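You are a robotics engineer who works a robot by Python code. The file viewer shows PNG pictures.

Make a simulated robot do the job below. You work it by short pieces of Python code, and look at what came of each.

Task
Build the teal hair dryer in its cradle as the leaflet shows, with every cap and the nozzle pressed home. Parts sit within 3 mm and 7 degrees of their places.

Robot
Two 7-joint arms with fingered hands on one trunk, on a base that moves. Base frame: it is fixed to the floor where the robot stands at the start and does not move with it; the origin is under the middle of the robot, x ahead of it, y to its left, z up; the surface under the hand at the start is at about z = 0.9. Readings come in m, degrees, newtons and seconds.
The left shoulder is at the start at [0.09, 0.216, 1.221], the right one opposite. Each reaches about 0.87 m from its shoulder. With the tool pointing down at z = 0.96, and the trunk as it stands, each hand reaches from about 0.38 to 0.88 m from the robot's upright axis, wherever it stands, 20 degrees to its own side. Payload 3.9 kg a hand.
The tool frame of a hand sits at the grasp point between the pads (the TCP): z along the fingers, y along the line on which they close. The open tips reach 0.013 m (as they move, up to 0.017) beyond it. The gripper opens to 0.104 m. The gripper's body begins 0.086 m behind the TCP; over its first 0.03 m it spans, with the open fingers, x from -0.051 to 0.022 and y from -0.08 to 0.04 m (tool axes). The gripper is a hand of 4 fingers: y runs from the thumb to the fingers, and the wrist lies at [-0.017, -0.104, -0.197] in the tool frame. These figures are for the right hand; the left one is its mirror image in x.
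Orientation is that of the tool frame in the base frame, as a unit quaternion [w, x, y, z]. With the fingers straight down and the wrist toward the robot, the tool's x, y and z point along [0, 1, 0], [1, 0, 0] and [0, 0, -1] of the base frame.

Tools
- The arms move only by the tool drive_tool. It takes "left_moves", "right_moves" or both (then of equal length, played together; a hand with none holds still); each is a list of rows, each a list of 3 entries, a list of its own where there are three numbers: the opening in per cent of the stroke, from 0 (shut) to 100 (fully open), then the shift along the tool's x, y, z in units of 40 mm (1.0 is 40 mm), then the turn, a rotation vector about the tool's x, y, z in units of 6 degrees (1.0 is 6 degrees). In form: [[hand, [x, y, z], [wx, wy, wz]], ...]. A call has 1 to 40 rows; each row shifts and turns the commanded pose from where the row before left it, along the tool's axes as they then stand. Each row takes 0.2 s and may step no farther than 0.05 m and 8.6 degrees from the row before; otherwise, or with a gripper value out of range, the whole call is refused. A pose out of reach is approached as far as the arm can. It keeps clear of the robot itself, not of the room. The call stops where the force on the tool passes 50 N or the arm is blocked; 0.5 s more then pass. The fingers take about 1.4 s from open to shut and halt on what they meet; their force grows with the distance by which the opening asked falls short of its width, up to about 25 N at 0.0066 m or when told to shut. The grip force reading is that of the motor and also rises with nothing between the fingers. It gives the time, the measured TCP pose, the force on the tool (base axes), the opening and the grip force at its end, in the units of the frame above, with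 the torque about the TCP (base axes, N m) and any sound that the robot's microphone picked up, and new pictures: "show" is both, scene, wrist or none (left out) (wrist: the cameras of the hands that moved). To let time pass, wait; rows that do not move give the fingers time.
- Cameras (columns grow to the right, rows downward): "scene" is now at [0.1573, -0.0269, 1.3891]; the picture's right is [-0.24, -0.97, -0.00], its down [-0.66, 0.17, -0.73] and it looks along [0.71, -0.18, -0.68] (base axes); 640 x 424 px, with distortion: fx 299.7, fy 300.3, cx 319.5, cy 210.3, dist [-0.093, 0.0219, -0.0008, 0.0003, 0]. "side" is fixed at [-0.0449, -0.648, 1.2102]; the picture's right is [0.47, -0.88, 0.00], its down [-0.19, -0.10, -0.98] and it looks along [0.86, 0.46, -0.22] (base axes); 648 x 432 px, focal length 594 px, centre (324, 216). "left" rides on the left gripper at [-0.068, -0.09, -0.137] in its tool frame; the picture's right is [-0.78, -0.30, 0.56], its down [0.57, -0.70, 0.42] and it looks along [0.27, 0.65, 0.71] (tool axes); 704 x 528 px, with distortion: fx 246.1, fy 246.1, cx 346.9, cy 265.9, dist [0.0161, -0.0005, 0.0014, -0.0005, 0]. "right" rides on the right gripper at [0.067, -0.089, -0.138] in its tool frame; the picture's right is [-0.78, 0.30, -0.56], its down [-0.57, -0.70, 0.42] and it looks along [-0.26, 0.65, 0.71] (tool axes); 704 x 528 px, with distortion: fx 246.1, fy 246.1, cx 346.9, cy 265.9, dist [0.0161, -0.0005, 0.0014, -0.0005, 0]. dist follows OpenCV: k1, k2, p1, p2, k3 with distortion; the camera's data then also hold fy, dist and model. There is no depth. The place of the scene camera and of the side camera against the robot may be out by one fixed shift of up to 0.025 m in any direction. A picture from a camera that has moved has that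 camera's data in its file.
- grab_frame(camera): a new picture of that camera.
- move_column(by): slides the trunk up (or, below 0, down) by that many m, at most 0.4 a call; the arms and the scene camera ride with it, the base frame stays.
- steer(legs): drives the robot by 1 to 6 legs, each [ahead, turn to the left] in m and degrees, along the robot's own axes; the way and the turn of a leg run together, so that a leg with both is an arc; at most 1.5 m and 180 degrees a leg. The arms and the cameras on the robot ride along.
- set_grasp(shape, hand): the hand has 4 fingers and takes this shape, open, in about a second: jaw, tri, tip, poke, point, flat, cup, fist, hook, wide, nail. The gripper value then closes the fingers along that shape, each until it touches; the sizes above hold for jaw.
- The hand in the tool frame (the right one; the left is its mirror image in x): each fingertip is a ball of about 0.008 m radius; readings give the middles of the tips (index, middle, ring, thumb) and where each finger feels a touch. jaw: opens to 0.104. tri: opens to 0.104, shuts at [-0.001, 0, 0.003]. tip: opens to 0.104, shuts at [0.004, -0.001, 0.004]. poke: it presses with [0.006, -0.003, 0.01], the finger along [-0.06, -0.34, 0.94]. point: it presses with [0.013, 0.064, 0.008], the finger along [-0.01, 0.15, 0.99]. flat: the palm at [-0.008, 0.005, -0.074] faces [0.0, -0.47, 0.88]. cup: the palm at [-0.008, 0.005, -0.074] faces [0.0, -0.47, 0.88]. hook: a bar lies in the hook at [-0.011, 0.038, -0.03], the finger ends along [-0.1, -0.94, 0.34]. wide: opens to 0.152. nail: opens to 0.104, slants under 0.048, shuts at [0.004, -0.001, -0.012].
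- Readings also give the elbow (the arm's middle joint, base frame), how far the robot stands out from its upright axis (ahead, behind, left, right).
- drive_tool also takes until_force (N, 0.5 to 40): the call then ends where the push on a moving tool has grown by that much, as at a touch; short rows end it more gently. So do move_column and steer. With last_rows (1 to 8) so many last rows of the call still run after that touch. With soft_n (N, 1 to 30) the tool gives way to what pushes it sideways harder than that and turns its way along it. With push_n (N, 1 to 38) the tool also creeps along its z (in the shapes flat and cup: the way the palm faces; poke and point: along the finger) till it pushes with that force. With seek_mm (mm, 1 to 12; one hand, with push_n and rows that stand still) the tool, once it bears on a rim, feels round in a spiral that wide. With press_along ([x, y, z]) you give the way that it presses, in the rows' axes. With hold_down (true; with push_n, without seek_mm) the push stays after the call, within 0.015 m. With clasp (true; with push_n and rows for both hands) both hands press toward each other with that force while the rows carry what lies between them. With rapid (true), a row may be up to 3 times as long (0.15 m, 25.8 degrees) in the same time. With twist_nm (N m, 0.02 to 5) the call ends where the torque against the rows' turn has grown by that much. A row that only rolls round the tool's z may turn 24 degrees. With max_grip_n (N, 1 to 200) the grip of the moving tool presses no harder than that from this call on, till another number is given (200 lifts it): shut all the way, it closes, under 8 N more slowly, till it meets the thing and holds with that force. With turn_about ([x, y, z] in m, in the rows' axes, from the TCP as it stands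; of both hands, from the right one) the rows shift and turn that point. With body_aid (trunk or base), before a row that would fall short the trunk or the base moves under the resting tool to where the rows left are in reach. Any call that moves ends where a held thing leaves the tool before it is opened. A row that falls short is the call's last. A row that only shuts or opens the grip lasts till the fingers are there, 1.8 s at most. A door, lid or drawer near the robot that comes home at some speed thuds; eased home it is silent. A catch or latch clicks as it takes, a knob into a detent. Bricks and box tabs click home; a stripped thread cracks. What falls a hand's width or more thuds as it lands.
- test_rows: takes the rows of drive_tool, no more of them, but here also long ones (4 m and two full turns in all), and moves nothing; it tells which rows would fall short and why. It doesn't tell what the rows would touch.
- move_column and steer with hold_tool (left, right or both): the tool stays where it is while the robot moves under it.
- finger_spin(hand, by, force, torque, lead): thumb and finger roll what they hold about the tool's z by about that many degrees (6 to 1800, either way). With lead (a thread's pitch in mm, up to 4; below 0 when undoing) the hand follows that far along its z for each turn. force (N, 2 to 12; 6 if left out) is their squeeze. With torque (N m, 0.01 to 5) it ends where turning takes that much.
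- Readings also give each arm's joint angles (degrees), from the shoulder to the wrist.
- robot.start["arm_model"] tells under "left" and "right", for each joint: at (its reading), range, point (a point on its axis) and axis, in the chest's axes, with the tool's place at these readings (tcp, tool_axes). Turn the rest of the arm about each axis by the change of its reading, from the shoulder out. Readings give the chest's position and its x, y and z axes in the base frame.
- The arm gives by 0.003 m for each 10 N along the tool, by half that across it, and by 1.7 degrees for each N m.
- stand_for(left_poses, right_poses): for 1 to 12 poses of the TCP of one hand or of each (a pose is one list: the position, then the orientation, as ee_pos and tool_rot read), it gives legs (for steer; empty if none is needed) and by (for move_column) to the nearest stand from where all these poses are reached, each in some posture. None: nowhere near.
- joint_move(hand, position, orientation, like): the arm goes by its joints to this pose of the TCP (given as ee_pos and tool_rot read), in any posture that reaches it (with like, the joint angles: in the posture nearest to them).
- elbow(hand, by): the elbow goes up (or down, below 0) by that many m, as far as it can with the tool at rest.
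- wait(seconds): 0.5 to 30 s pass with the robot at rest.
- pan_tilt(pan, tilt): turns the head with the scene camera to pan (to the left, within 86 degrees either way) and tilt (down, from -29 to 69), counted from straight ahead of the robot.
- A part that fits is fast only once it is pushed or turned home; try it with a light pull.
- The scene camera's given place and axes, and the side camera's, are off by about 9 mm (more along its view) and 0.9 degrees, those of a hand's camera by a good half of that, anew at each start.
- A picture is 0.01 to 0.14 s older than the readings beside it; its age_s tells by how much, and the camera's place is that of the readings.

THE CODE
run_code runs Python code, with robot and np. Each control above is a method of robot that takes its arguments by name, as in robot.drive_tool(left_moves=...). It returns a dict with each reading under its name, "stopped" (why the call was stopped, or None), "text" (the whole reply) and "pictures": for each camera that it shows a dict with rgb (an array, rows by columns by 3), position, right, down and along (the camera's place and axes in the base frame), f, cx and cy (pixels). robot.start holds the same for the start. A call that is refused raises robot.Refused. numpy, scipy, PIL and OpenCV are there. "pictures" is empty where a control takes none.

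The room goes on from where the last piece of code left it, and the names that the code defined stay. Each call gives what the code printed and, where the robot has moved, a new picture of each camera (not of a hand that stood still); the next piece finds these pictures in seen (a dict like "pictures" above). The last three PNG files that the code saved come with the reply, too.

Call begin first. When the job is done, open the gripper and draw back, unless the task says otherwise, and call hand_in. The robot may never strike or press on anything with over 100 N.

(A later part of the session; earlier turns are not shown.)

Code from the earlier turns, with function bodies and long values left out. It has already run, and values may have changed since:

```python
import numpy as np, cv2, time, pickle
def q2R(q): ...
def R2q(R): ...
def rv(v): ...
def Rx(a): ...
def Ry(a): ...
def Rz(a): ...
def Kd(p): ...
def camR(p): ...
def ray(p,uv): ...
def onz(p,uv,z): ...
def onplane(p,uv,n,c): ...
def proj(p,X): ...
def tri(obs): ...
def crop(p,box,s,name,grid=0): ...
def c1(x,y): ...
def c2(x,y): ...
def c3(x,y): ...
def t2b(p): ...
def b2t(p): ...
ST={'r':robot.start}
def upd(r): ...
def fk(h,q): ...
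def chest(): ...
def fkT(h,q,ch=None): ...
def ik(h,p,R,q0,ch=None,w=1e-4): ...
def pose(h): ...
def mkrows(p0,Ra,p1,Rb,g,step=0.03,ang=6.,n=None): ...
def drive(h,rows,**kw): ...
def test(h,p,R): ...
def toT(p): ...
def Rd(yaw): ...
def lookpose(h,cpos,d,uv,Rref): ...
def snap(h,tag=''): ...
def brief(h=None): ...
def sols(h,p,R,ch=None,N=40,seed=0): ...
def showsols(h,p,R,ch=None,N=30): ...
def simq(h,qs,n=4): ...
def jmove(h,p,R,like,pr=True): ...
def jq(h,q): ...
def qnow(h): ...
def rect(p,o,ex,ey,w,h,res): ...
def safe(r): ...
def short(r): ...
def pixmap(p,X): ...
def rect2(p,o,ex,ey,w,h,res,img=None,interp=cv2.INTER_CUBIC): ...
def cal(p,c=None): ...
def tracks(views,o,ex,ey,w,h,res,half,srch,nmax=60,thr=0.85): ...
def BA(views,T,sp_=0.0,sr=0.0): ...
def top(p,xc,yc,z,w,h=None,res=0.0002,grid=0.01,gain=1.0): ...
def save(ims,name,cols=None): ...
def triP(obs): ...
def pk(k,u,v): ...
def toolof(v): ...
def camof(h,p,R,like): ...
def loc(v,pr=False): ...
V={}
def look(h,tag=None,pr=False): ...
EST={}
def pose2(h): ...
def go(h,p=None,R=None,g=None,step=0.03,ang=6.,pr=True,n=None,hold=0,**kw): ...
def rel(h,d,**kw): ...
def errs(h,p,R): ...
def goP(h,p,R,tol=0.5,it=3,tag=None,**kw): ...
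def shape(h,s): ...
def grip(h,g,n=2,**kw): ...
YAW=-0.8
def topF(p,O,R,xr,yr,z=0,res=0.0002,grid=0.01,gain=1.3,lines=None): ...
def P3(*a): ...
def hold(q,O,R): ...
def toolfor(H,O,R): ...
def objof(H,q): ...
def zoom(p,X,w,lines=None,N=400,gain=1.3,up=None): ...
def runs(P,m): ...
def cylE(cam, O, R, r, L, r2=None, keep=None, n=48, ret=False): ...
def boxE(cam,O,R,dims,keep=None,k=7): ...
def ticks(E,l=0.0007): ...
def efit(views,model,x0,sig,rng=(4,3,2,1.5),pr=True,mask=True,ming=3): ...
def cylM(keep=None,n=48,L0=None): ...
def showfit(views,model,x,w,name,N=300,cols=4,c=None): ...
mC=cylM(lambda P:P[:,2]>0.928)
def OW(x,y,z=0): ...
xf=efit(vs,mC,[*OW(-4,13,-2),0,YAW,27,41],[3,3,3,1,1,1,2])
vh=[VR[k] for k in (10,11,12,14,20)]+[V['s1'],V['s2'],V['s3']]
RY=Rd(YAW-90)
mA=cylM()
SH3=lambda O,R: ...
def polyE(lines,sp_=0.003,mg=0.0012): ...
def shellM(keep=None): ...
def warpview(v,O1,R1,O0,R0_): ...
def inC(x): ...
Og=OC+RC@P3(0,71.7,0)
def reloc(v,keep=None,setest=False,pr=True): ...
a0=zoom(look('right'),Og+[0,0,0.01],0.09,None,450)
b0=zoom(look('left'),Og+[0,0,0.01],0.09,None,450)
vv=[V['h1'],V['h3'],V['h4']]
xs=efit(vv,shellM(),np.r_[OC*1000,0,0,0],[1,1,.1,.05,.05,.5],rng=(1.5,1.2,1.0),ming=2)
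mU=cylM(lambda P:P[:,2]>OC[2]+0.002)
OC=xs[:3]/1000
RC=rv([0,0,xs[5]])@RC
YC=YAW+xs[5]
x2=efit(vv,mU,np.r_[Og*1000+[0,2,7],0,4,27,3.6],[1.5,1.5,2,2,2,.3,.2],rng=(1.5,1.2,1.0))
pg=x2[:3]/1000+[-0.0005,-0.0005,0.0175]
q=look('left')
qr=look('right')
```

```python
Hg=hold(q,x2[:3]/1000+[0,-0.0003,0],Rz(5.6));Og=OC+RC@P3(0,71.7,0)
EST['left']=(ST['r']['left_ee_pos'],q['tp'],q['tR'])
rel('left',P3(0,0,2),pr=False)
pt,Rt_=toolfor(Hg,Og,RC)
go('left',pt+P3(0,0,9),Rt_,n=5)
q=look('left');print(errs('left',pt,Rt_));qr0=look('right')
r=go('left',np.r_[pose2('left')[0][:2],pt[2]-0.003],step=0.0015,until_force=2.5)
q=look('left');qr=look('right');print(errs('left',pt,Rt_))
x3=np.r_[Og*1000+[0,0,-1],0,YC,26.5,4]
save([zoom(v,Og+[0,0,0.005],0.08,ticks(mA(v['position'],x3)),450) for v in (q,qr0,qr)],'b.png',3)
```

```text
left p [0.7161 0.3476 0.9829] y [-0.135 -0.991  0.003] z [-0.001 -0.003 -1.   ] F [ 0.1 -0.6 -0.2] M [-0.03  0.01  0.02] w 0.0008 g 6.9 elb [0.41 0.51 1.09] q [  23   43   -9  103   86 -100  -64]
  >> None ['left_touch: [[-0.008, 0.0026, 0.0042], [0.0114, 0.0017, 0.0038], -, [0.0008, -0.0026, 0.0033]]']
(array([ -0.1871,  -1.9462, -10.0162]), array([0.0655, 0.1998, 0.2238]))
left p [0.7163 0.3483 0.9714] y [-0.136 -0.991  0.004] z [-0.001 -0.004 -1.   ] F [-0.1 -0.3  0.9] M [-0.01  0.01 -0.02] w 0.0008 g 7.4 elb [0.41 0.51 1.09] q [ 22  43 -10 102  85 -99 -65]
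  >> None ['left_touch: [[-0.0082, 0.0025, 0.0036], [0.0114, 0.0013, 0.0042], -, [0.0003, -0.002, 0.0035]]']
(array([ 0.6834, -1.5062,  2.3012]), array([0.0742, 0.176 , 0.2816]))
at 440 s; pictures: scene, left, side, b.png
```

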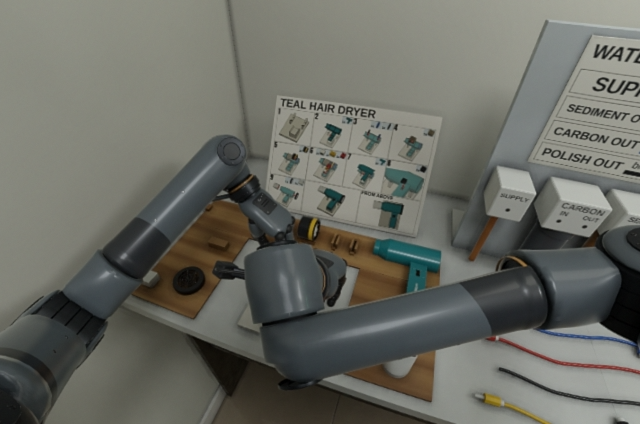

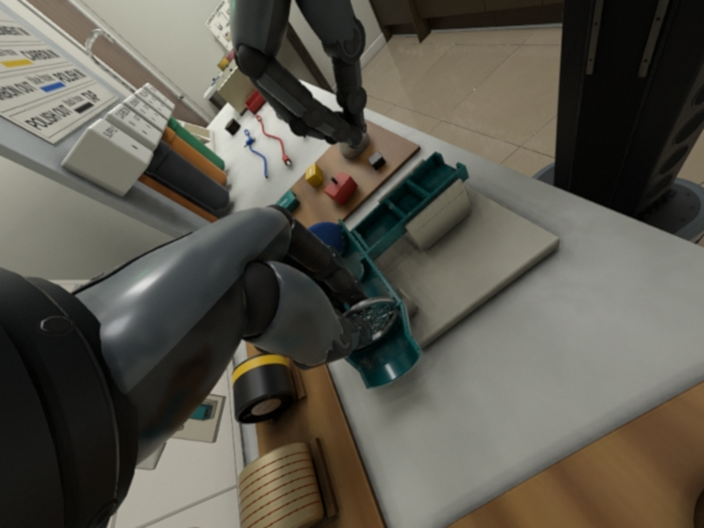

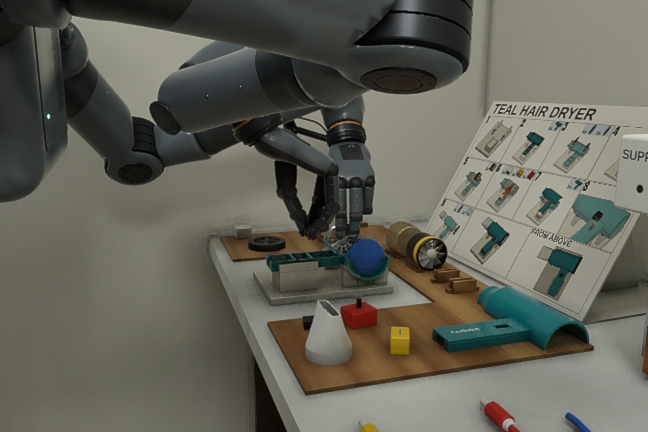

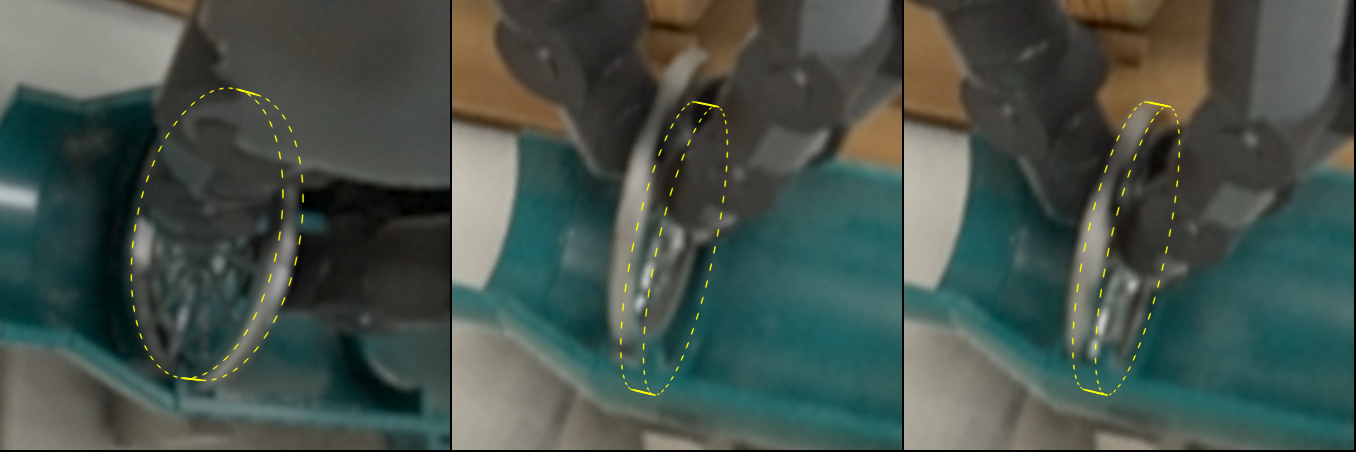

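```python
grip('left',20,n=3)
rel('left',P3(0,0,45),step=0.01,pr=False)
go('left',(0.77,0.285,1.015),RY);V['h3']=look('left');V['h4']=look('right')
go('right',(0.64,0.15,1.04),Rd(10));V['h5']=look('right')
go('left',(0.79,0.38,1.015),Rd(YAW),g=72);V['h6']=look('left')
vv=[V['h3'],V['h4'],V['h5'],V['h6']]
xs=efit(vv,shellM(),np.r_[OC*1000,0,0,0],[1,1,.1,.05,.05,.5],rng=(1.5,1.2,1.0),ming=2)
OC=xs[:3]/1000;RC=rv([0,0,xs[5]])@RC;YC=YC+xs[5];print(OC,YC)
x2=efit(vv,mU,np.r_[(OC+RC@P3(0,71.7,-1))*1000,0,YC,26.5,4],[1.5,1.5,2,2,2,.3,.2],rng=(1.5,1.2,1.0));print(inC(x2))
x3=efit(vv,mU,np.r_[(OC+RC@P3(0,-31.3,-1))*1000,0,YC,26.8,6],[1.5,1.5,2,2,2,.3,.2],rng=(1.5,1.2,1.0));print(inC(x3))
save([zoom(v,OC+RC@P3(0,20,0),0.16,ticks(mU(v['position'],x2))+ticks(mU(v['position'],x3))+SH3(OC,RC),600) for v in vv],'a.png',2)
```

```text
left p [0.7162 0.3484 0.9715] y [-0.135 -0.991  0.004] z [-0.001 -0.004 -1.   ] F [-0.1  0.7 -0.1] M [ 0.01 -0.02  0.02] w 0.0205 g 0.0 elb [0.41 0.51 1.09] q [ 22  43 -10 102  85 -99 -65]
  tips [[-8, 18, 4], [11, 18, 4], [30, -7, -55], [0, -19, 4]]
left p [0.7701 0.2853 1.015 ] y [-0.016 -1.    -0.006] z [-0.002  0.006 -1.   ] F [-0.6  0.   0.1] M [-0.02  0.01 -0.01] w 0.0205 g 0.2 elb [0.46 0.49 1.11] q [ 35  40 -18  97  84 -94 -52]
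right p [0.6413 0.1504 1.0391] y [0.984 0.177 0.003] z [ 0.003  0.001 -1.   ] F [-0.6 -0.3  1. ] M [-0.04 -0.01 -0.02] w 0.0 g 24.9 elb [ 0.57 -0.23  1.28] q [ 79  46 -88 136  39 -85 103]
left p [0.7895 0.3778 1.0147] y [ 1.    -0.015 -0.002] z [-0.002 -0.005 -1.   ] F [0.8 0.2 0.8] M [0.01 0.02 0.01] w 0.0756 g 0.0 elb [0.39 0.5  1.06] q [ 16  40 -14 116  29 -83  30]
fit [714.3  276.32 955.66  -0.14  -0.57   0.6 ] n [382, 369, 357, 196] res 0.27
[0.7143 0.2763 0.9557] -0.6449647851275782
fit [715.92 348.16 953.3    0.43  -1.56  26.54   4.12] n [44, 44, 46, 44] res 0.25
[ 0.82 71.85 -2.36]
fit [714.43 246.   953.42   1.23  -0.68  27.47   4.61] n [41, 43, 35, 31] res 0.21
[  0.48 -30.32  -2.24]
at 459 s; pictures: scene, right, left, side, a.png
```

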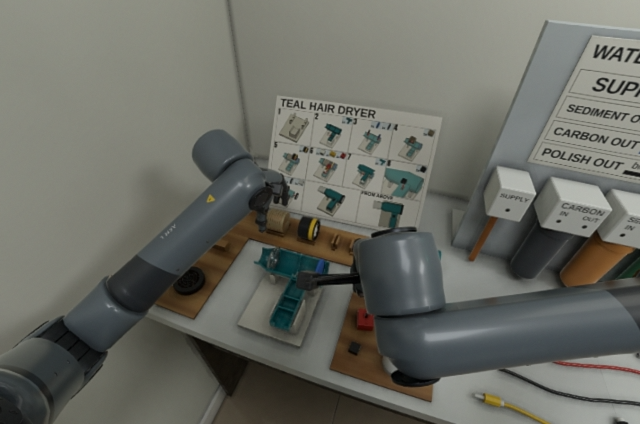

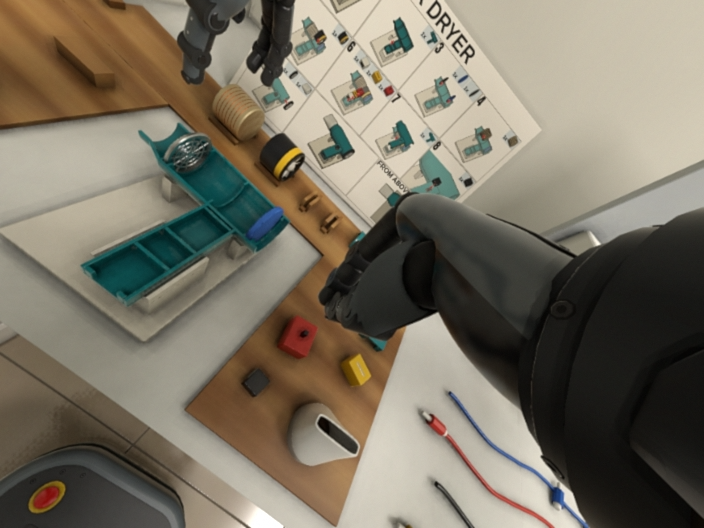

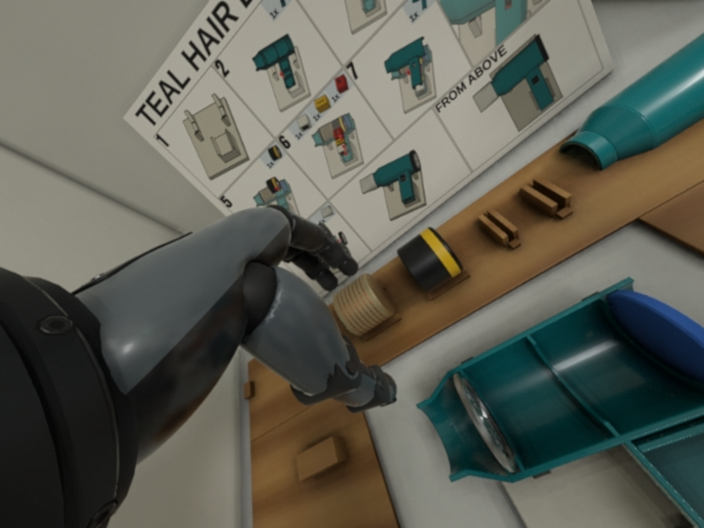

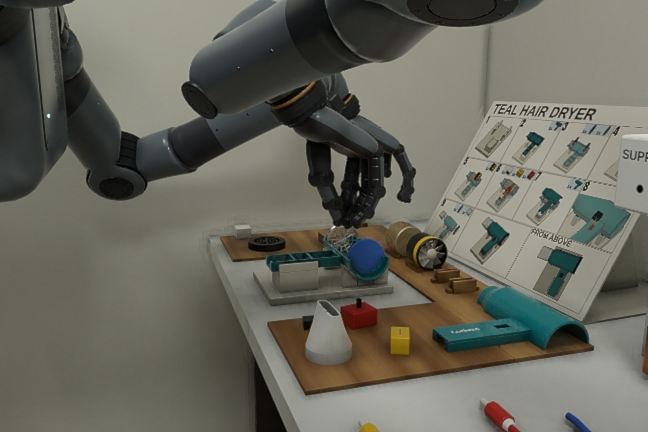

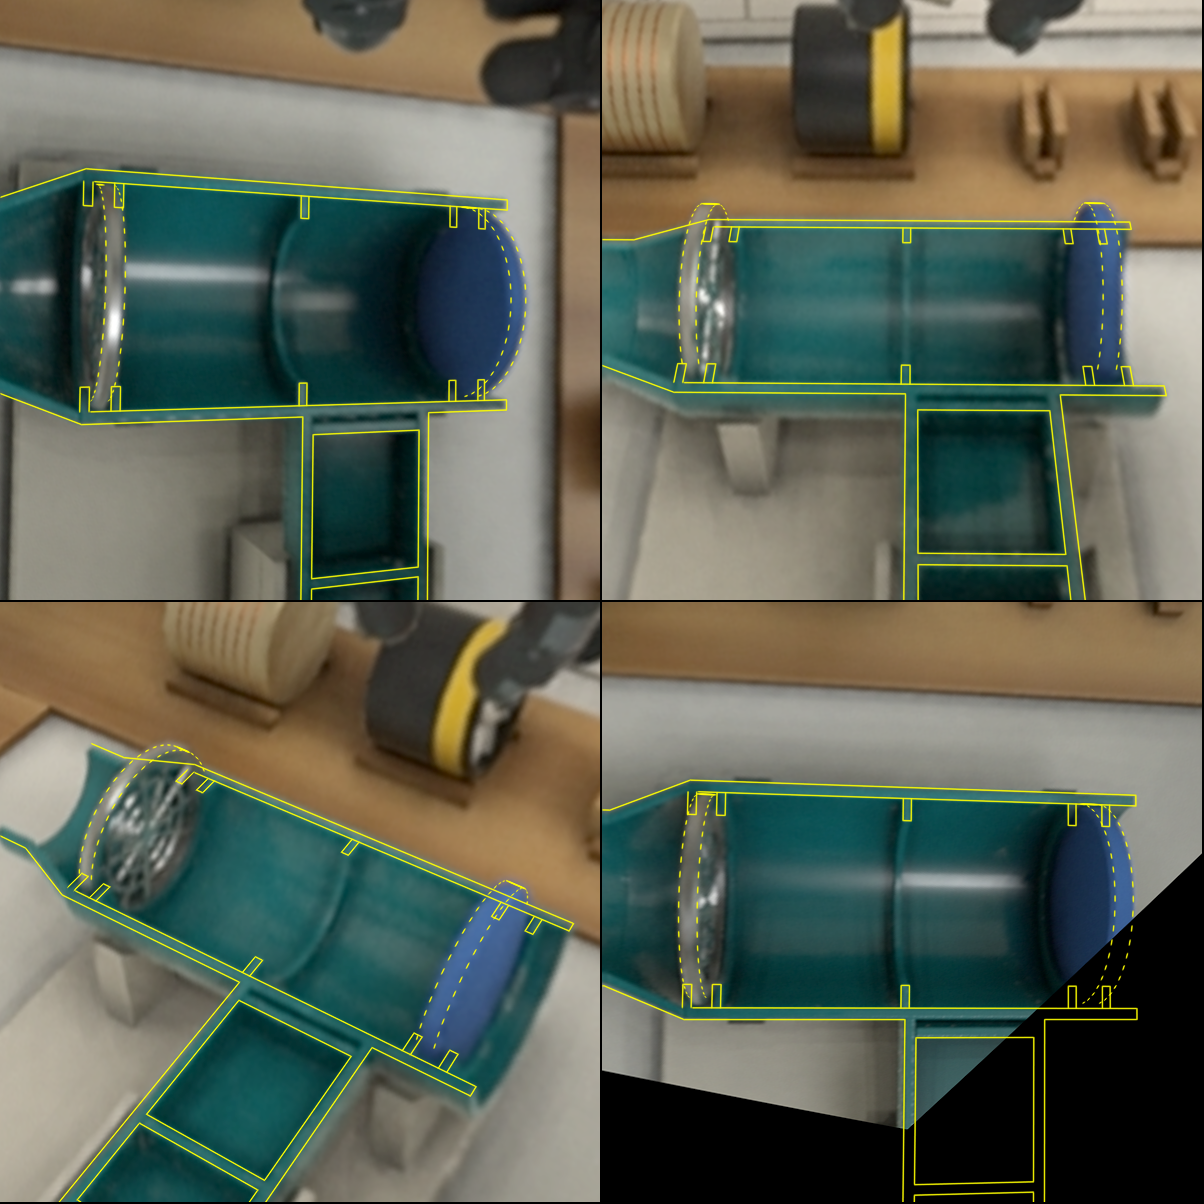

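```python
xh=efit(vh+[V['h6'],V['h4']],mC,[848.6,397.3,932,0,YAW,27,44],[1,1,1,.1,.5,.3,.5],rng=(1.5,1.2))
pg=xh[:3]/1000+[0,0,0.0145]
goP('left',pg+[0,0,0.03],Rd(YAW),it=1)
r=go('left',pg,Rd(YAW),step=0.006,until_force=4,pr=False)
q=goP('left',pg,Rd(YAW),it=2)
grip('left',58)
grip('left',0,max_grip_n=9)
q=look('left','e1');Hh=hold(q,xh[:3]/1000,RC)
rel('left',[0,0,0.015],step=0.004)
q2=look('left','e2');O2,R2=objof(Hh,q2);x2=np.r_[O2*1000,xh[3:]];qr=look('right')
save([zoom(q,xh[:3]/1000,0.1,ticks(mA(q['position'],xh)),450)]+[zoom(v,O2,0.1,ticks(mA(v['position'],x2)),450) for v in(q2,qr)],'a.png')
```

```text
fit [848.76 397.36 931.6    1.73  -0.08  27.28  43.62] n [58, 50, 50, 42, 33, 38, 49, 44, 10, 49] res 0.29
left at [848.3 397.3 976.8] err [ 0.4  0.1 -0.7] [-0.02  0.13 -0.4 ] it 0 n 97 F [-0.  -0.3 -0.3] w 0.0756 elb [0.42 0.49 1.07]
left at [848.1 397.5 945.7] err [ 0.7 -0.1  0.4] [-0.2  -0.33 -0.21] it 1 n 72 F [0.2 0.8 0.1] w 0.0756 elb [0.41 0.48 1.07]
left p [0.8483 0.398  0.9454] y [ 1.    -0.01  -0.006] z [-0.006  0.001 -1.   ] F [0.2 0.6 0. ] M [ 0.05 -0.02  0.  ] w 0.0591 g 0.0 elb [0.41 0.48 1.07] q [ 22  36 -18  97  27 -71  25]
  tips [[-10, 38, 4], [12, 38, 4], [30, -7, -55], [0, -39, 3]]
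left p [0.8483 0.398  0.9457] y [ 1.    -0.009 -0.004] z [-0.004 -0.    -1.   ] F [-0.2  0.2  0.3] M [-0.01 -0.03 -0.03] w 0.0453 g 8.8 elb [0.41 0.48 1.07] q [ 22  36 -18  97  27 -71  25]
  >> None ['left_touch: [[-0.0089, 0.0256, 0.0055], [0.011, 0.0243, 0.0049], -, [0.0004, -0.0273, 0.0049]]']
  tips [[-10, 30, 4], [11, 30, 4], [30, -8, -61], [0, -33, 3]]
left p [0.848  0.3963 0.9592] y [ 1.    -0.009 -0.004] z [-0.004 -0.    -1.   ] F [-0.1 -0.2 -0.3] M [-0.01  0.   -0.01] w 0.0453 g 9.1 elb [0.41 0.48 1.07] q [ 22  37 -18  98  28 -73  25]
  >> None ['left_touch: [[-0.0094, 0.0252, 0.0047], [0.0115, 0.0256, 0.0052], -, [0.0, -0.0273, 0.0042]]']
at 478 s; pictures: scene, left, side, a.png
```

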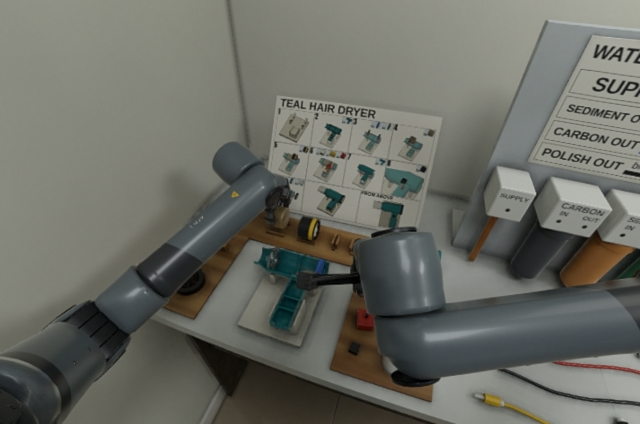

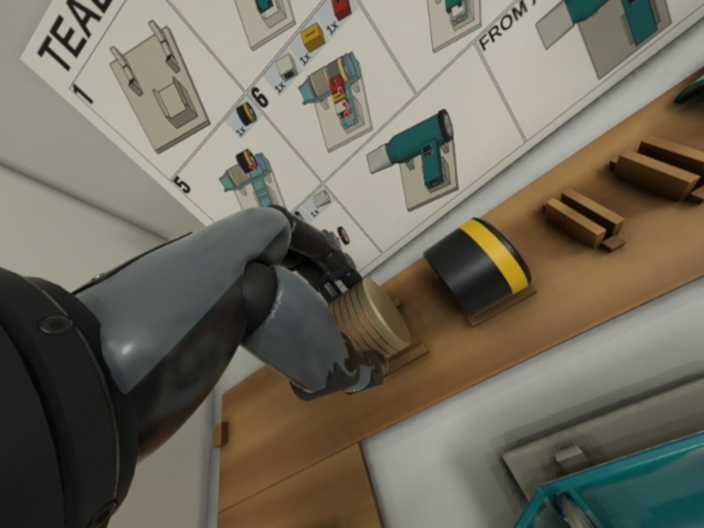

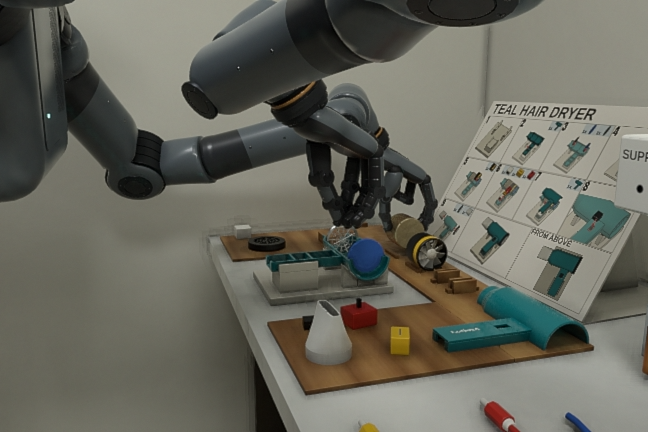

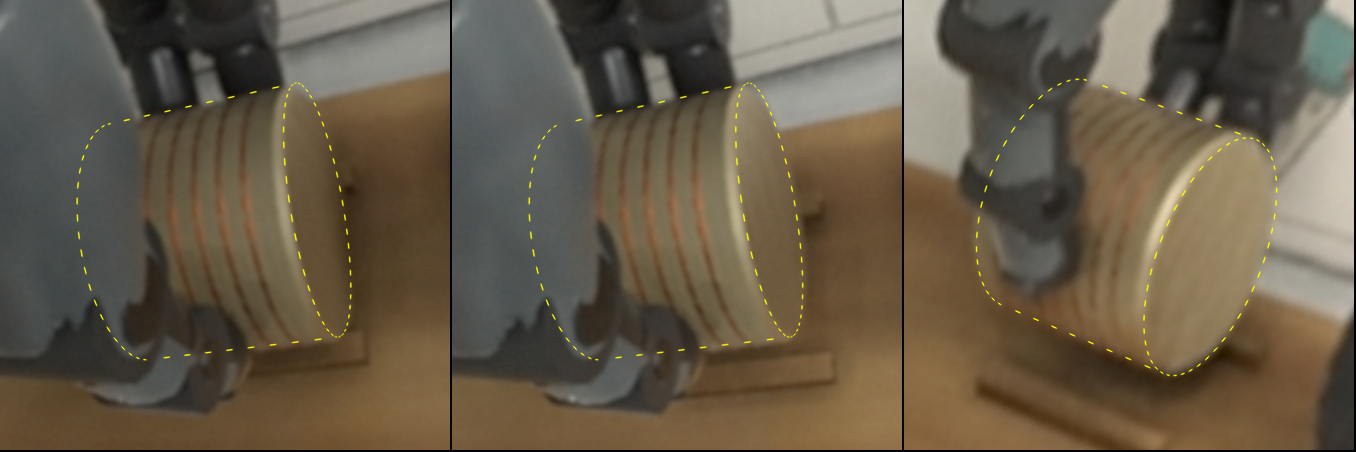

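```python
rel('left',[0,0,0.075],step=0.012,pr=False)
go('right',(0.68,0.10,1.04),Rd(35))
Oh=OC+RC@P3(0,43.4,-1.5);pt,Rt_=toolfor(Hh,Oh,RC)
go('left',pt+[0,0,0.068],Rt_,step=0.015,pr=False)
q=goP('left',pt+[0,0,0.054],Rt_,step=0.01,it=2,tag='e3');qr=look('right','e4')
O2,R2=objof(Hh,q);x2=efit([q,qr],mA,np.r_[O2*1000,0,YC,27.2,43.8],[1,1,1,1,1.5,.2,.3],rng=(2,1.5,1.2));print(inC(x2),inC(O2*1000))
save([zoom(v,O2-[0,0,0.02],0.14,ticks(mA(v['position'],x2))+SH3(OC,RC),650) for v in(q,qr)],'a.png')
```

```text
right p [0.6802 0.0998 1.0399] y [0.819 0.574 0.   ] z [ 0.002 -0.002 -1.   ] F [-0.5 -0.5 -0.2] M [ 0.01  0.01 -0.03] w 0.0 g 24.7 elb [ 0.52 -0.31  1.3 ] q [ 77  64 -87 136  43 -56  70]
  >> None ['left_touch: [[-0.0111, 0.024, 0.0045], [0.0106, 0.0236, 0.0049], -, [-0.0005, -0.0273, 0.004]]']
left at [ 714.6  320.2 1022.3] err [-0.4 -0.5  0.2] [0.03 0.01 0.02] it 1 n 170 F [ 0.8 -0.6  0.1] w 0.045 elb [0.35 0.49 1.05]
fit [ 713.53  318.65 1009.15   -0.47    0.24   27.2    41.52] n [38, 66] res 0.19
[-1.24 42.31 53.49] [ 0.38 43.94 52.33]
at 494 s; pictures: scene, right, left, side, a.png
```

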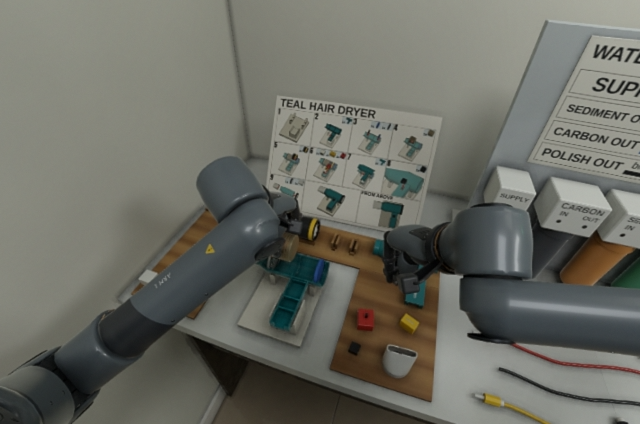

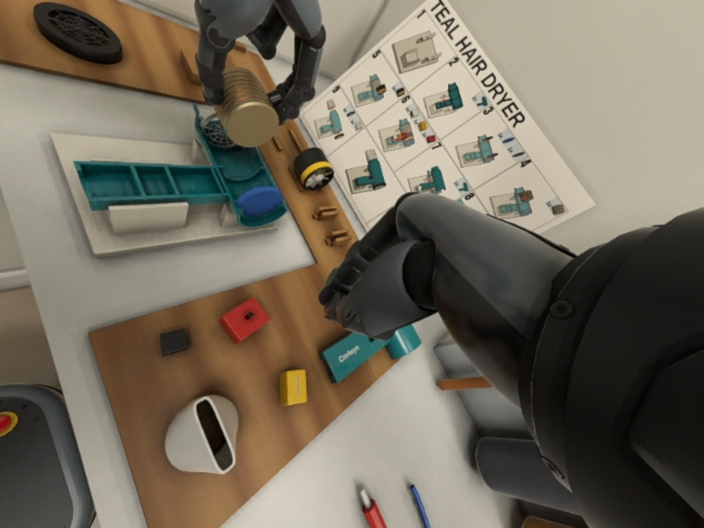

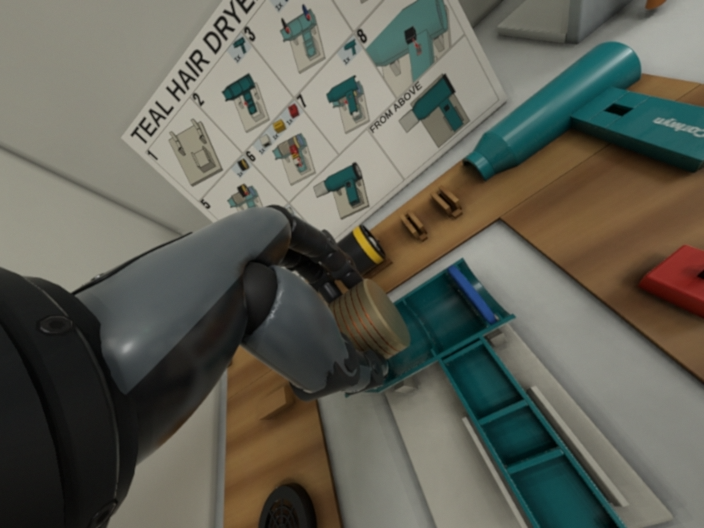

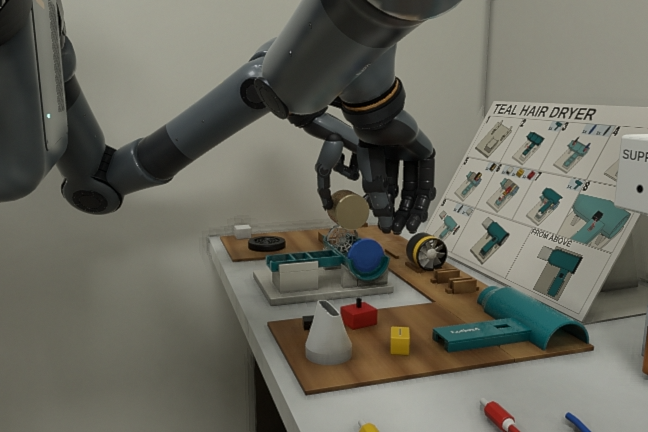

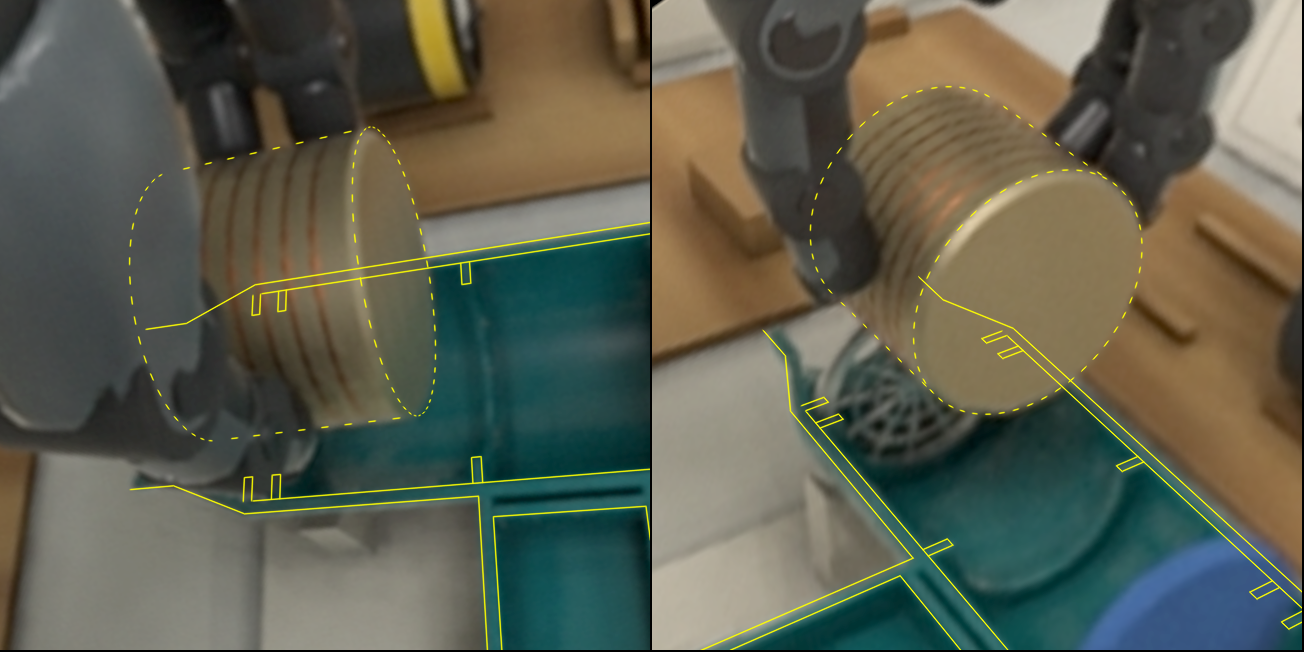

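```python
pt=pt+RC@P3(0.9,0,0)
go('left',pt+[0,0,0.024],Rt_,step=0.005,until_force=2.5,pr=False)
q=look('left');print(errs('left',pt,Rt_))
r=go('left',pt+[0,0,-0.002],Rt_,step=0.002,until_force=2.5)
q=look('left');qr=look('right');print(errs('left',pt,Rt_))
O2,R2=objof(Hh,q);x2=np.r_[O2*1000,0,YC,27.2,43.8]
save([zoom(v,Oh,0.12,ticks(mU(v['position'],x2)),600) for v in(q,qr)],'a.png')
```

```text
(array([  0.8944,  -1.1631, -22.7191]), array([ 0.0242, -0.024 ,  0.0031]))
left p [0.7165 0.3196 0.9666] y [ 1.    -0.012 -0.003] z [-0.003  0.003 -1.   ] F [1.  1.6 1.5] M [ 0.02 -0.04  0.05] w 0.0455 g 8.9 elb [0.33 0.49 1.04] q [  4  37 -23 128  15 -83  38]
  >> None ['left_touch: [[-0.0099, 0.0234, 0.0051], [0.0112, 0.0252, 0.0057], -, [0.0004, -0.0284, 0.0041]]']
(array([-0.4125, -0.0186,  1.1673]), array([ 0.005 ,  0.1502, -0.0122]))
at 505 s; pictures: scene, left, side, a.png
```

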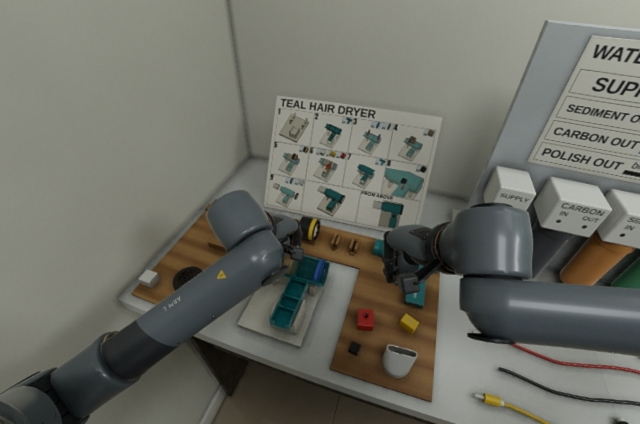

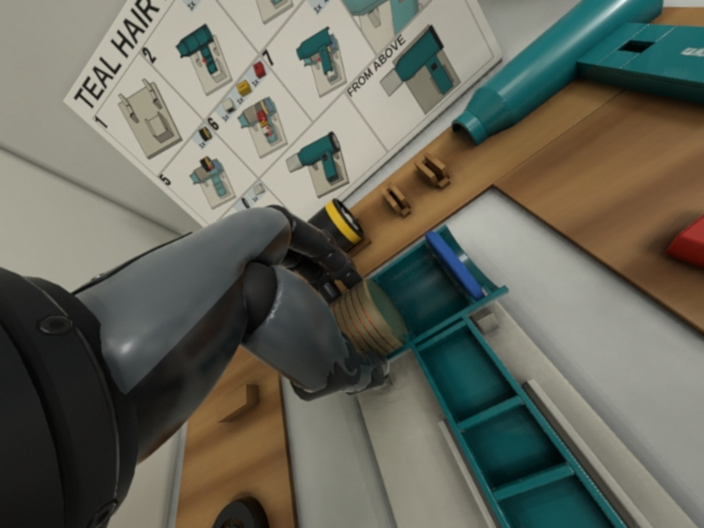

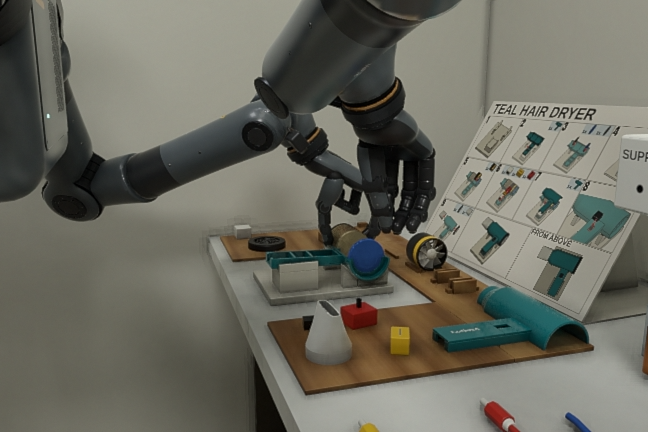

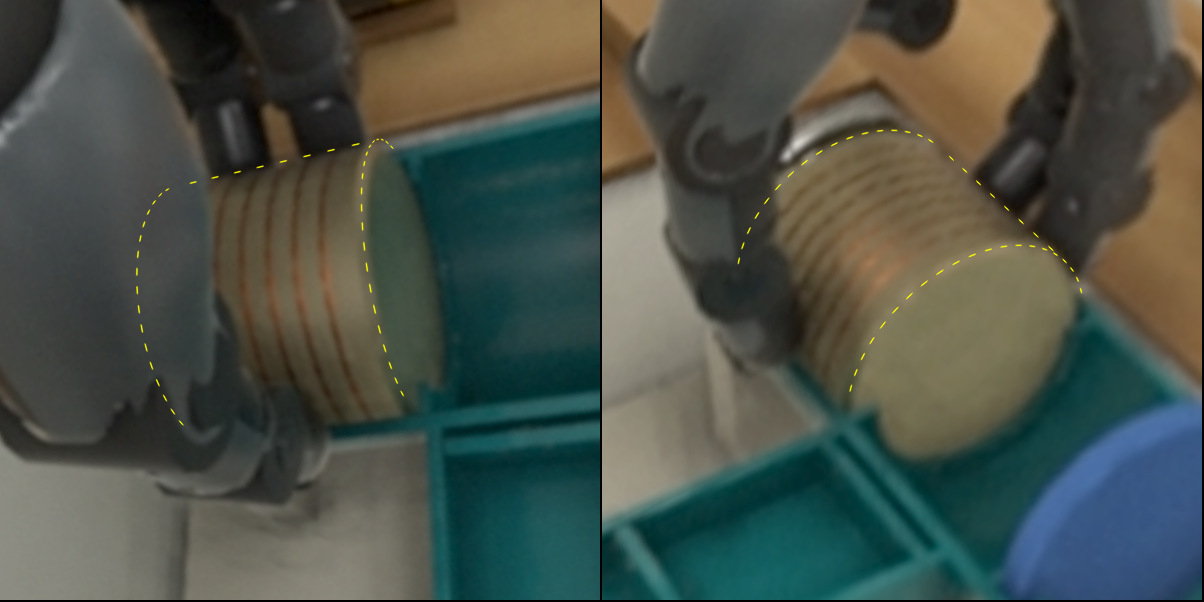

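```python
grip('left',68,n=3)
rel('left',P3(0,0,55),step=0.012,pr=False)
q=look('left');V['h7']=q
pg=xf[:3]/1000+[0,0,0.0140]
go('left',pg+[0,0,0.07],Rd(YAW),g=72,pr=False)
q=goP('left',pg+[0,0,0.03],Rd(YAW),it=1)
r=go('left',pg,Rd(YAW),step=0.006,until_force=4,pr=False)
q=goP('left',pg,Rd(YAW),it=2)
grip('left',58)
grip('left',0,max_grip_n=9)
q=look('left','f1');Hf=hold(q,xf[:3]/1000,Rz(YAW))
rel('left',[0,0,0.015],step=0.004)
q2=look('left','f2');O2,R2=objof(Hf,q2);x2=np.r_[O2*1000,0,YAW,26.8,41.5];qr=look('right')
save([zoom(V['h7'],Oh,0.1,None,450)]+[zoom(v,O2,0.1,ticks(mA(v['position'],x2)),450) for v in(q2,qr)],'a.png')
```

```text
left p [0.7156 0.3192 0.9662] y [ 1.    -0.01  -0.006] z [-0.005  0.002 -1.   ] F [-0.5 -0.1 -0.1] M [ 0.01  0.05 -0.01] w 0.0737 g 0.1 elb [0.33 0.49 1.04] q [  4  37 -23 128  15 -83  38]
  tips [[-11, 44, 3], [11, 43, 4], [29, -7, -54], [1, -44, 3]]
left at [849.6 314.4 976.5] err [-2.  -0.4 -0.3] [-0.08  0.54  0.36] it 0 n 120 F [-0.9 -0.2  1.2] w 0.0771 elb [0.44 0.46 1.07]
left at [847.6 315.  945.6] err [ 0.  -1.   0.6] [ 0.11  0.07 -0.14] it 1 n 97 F [ 0.3 -0.9  0.7] w 0.0771 elb [0.43 0.46 1.06]
left p [0.8473 0.3151 0.9448] y [ 1.    -0.012 -0.001] z [-0.001 -0.002 -1.   ] F [0.5 0.1 0. ] M [-0.02 -0.02 -0.02] w 0.0592 g 0.1 elb [0.43 0.46 1.06] q [ 25  32 -26  99  20 -74  34]
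  tips [[-10, 38, 4], [11, 39, 4], [29, -7, -54], [0, -38, 3]]
left p [0.8475 0.3144 0.9463] y [ 1.    -0.012 -0.001] z [-0.001 -0.002 -1.   ] F [ 0.4 -1.3  0.6] M [-0.01 -0.01 -0.01] w 0.0453 g 8.6 elb [0.43 0.46 1.06] q [ 25  32 -26  99  20 -74  34]
  >> None ['left_touch: [[-0.0089, 0.0254, 0.005], [0.0114, 0.0253, 0.0047], -, [0.0001, -0.0267, 0.0046]]']
  tips [[-10, 30, 4], [11, 30, 4], [30, -5, -64], [0, -33, 3]]
left p [0.8474 0.3145 0.96  ] y [ 1.    -0.012 -0.001] z [-0.001 -0.002 -1.   ] F [-0.2 -0.2 -1.1] M [-0.   -0.01  0.01] w 0.0452 g 9.0 elb [0.43 0.46 1.06] q [ 26  32 -26 100  21 -76  34]
  >> None ['left_touch: [[-0.0109, 0.0257, 0.0051], [0.0109, 0.0251, 0.0052], -, [0.0002, -0.0255, 0.0047]]']
at 533 s; pictures: scene, left, side, a.png
```

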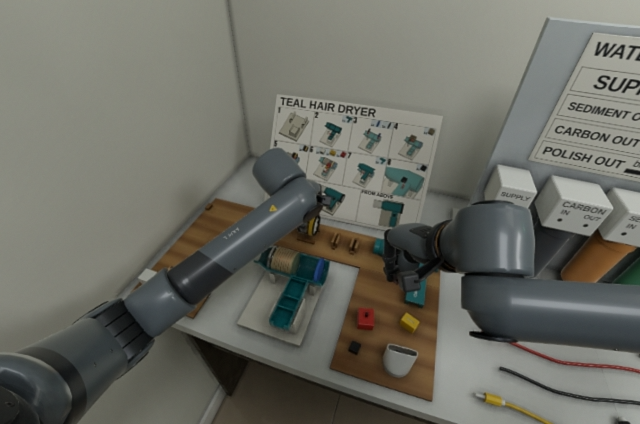

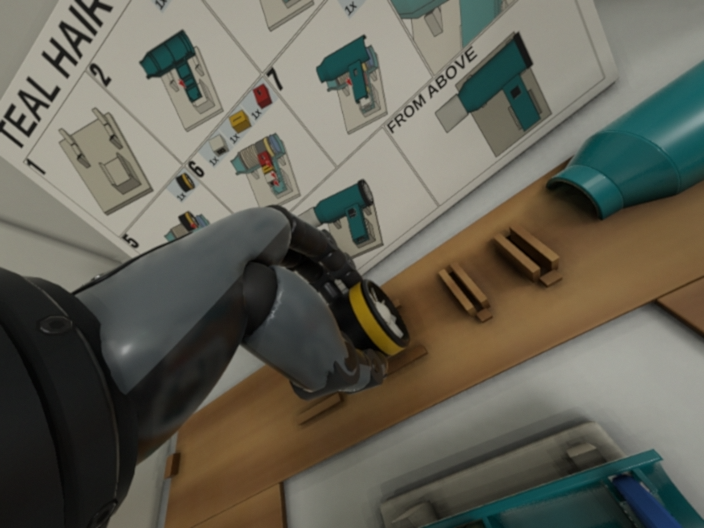

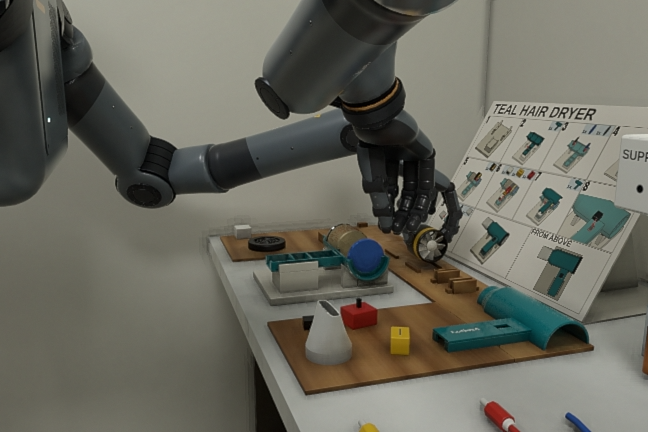

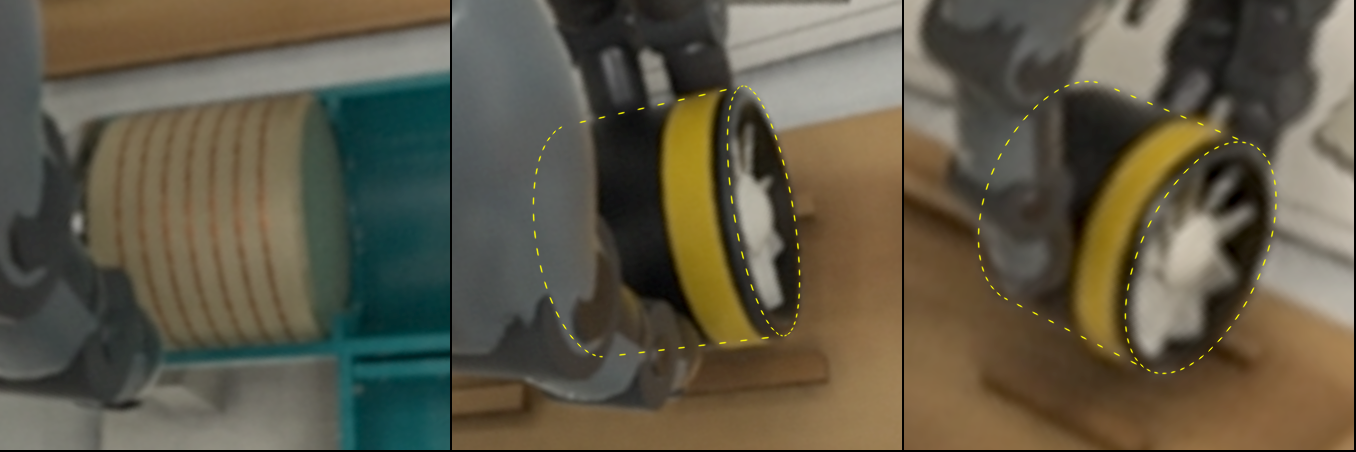

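```python
rel('left',[0,0,0.075],step=0.012,pr=False)
Of=OC+RC@P3(0,-3.85,-1.5);pt,Rt_=toolfor(Hf,Of,RC)
go('left',pt+[0,0,0.068],Rt_,step=0.015,pr=False)
q=goP('left',pt+[0,0,0.054],Rt_,step=0.01,it=2,tag='f3');qr=look('right','f4')
xs=efit([q,qr],shellM(lambda P:P[:,0]<-0.027),np.r_[OC*1000,0,-.5,0],[1,1,.1,.05,.05,.5],rng=(1.5,1.2,1.0),ming=2);print(inC(xs))
O2,R2=objof(Hf,q);x2=efit([q,qr],mA,np.r_[O2*1000,0,YC,26.8,41.5],[1,1,1,1,1.5,.2,.1],rng=(1.5,1.2));print(inC(x2),inC(O2*1000))
save([zoom(v,O2-[0,0,0.02],0.14,ticks(mA(v['position'],x2))+SH3(OC,RC),650) for v in(q,qr)],'a.png')
```

```text
left at [ 713.5  272.6 1022.4] err [ 0.8  0.6 -0.3] [-0.23 -0.16 -0.16] it 1 n 171 F [-0.1  0.4 -1.1] w 0.0452 elb [0.37 0.48 1.04]
fit [714.07 275.88 955.63   0.01  -0.54  -0.34] n [218, 243] res 0.26
[-0.22 -0.45 -0.03]
fit [ 713.08  271.7  1007.66    0.95   -0.21   26.33   41.5 ] n [31, 60] res 0.29
[-1.16 -4.64 52.  ] [-0.79 -4.43 52.78]
at 546 s; pictures: scene, left, side, a.png
```

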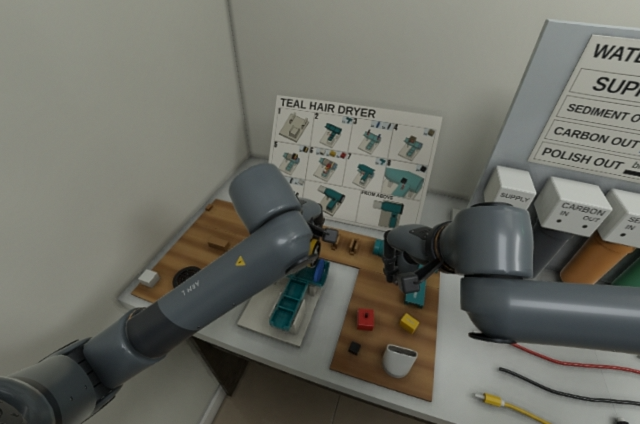

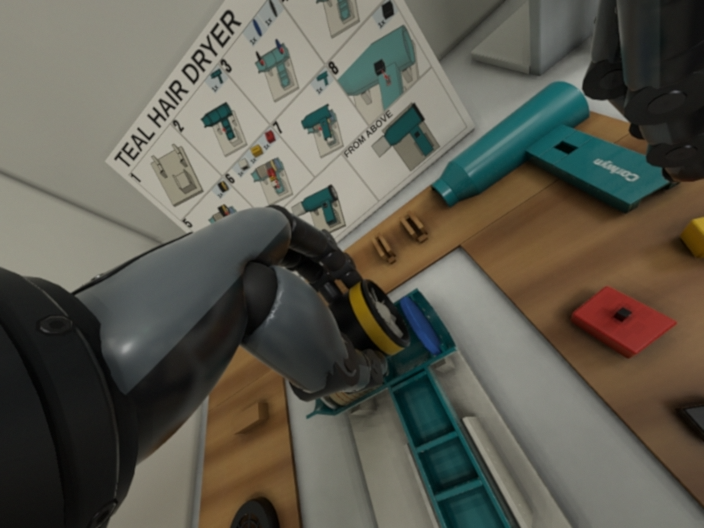

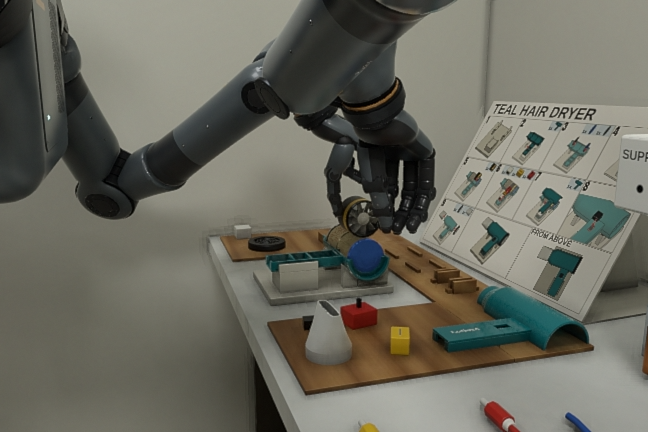

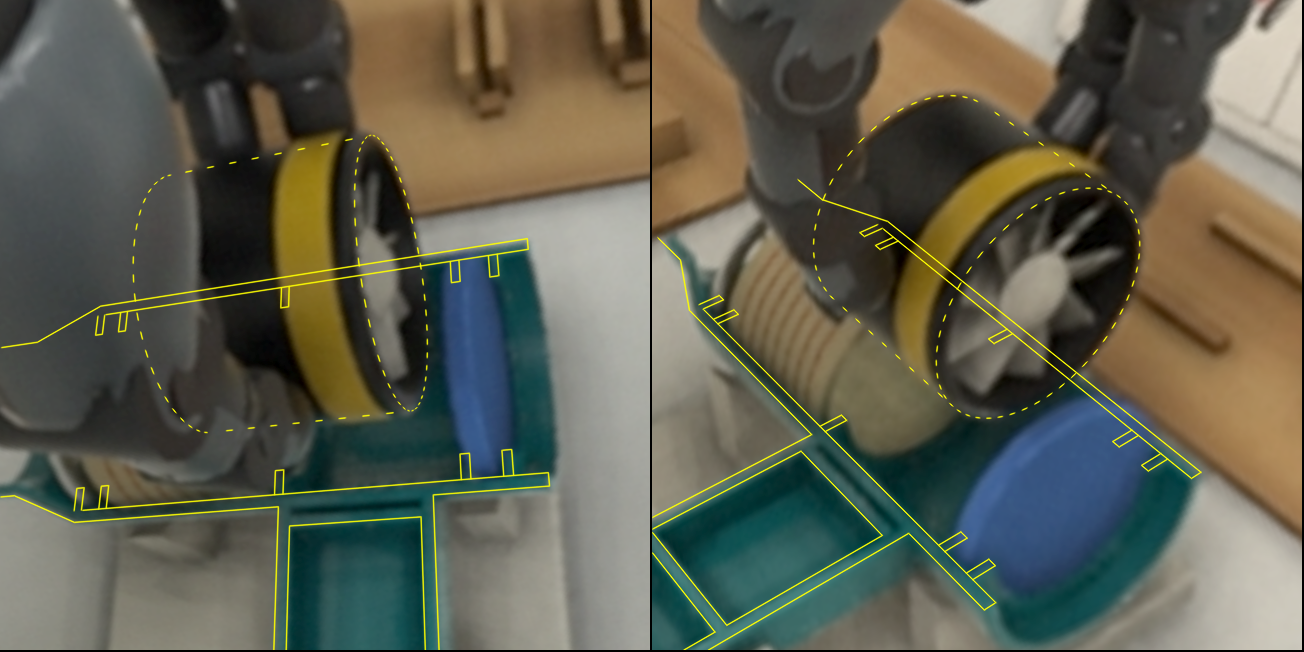

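```python
pt=pt+RC@P3(0.2,-0.1,0)
q=goP('left',pt+[0,0,0.05],Rt_,step=0.01,it=2)
r=go('left',pt+[0,0,0.024],Rt_,step=0.004,until_force=2.5,pr=False)
q=look('left');print(errs('left',pt,Rt_))
if not r['stopped']: r=go('left',pt+[0,0,-0.002],Rt_,step=0.002,until_force=2.5)
q=look('left');qr=look('right');print(errs('left',pt,Rt_))
O2,R2=objof(Hf,q);x2=np.r_[O2*1000,0,YC,26.8,41.5]
save([zoom(v,Of,0.12,ticks(mU(v['position'],x2)),600) for v in(q,qr)],'a.png')
```

```text
left at [ 714.7  272.9 1017.8] err [-0.3  0.2  0.3] [-0.25 -0.14 -0.16] it 0 n 168 F [-0.6 -0.1 -0.1] w 0.0451 elb [0.37 0.48 1.04]
(array([  0.2238,  -0.374 , -23.8425]), array([ 0.2239,  0.03  , -0.162 ]))
left p [0.7156 0.2729 0.9676] y [ 1.    -0.006  0.   ] z [ 0.    -0.004 -1.   ] F [-0.  -0.1 -0.6] M [ 0.03 -0.03  0.01] w 0.0447 g 8.9 elb [0.35 0.48 1.03] q [  9  34 -30 128  11 -86  44]
  >> stopped in row 13 (left hand): the force on the tool changed by as much as was asked; the commanded pose now lies on the row's line, as far along as the tool got ['left_touch: [[-0.0097, 0.0247, 0.0047], [0.0124, 0.0259, 0.0061], -, [0.0002, -0.0264, 0.005]]', "stopped in row 13 (left hand): the force on the tool changed by as much as was asked; the commanded pose now lies on the row's line, as far along as the tool got"]
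(array([-1.0282, -0.087 , -0.2948]), array([ 0.2093,  0.0921, -0.1374]))
at 561 s; pictures: scene, left, side, a.png
```

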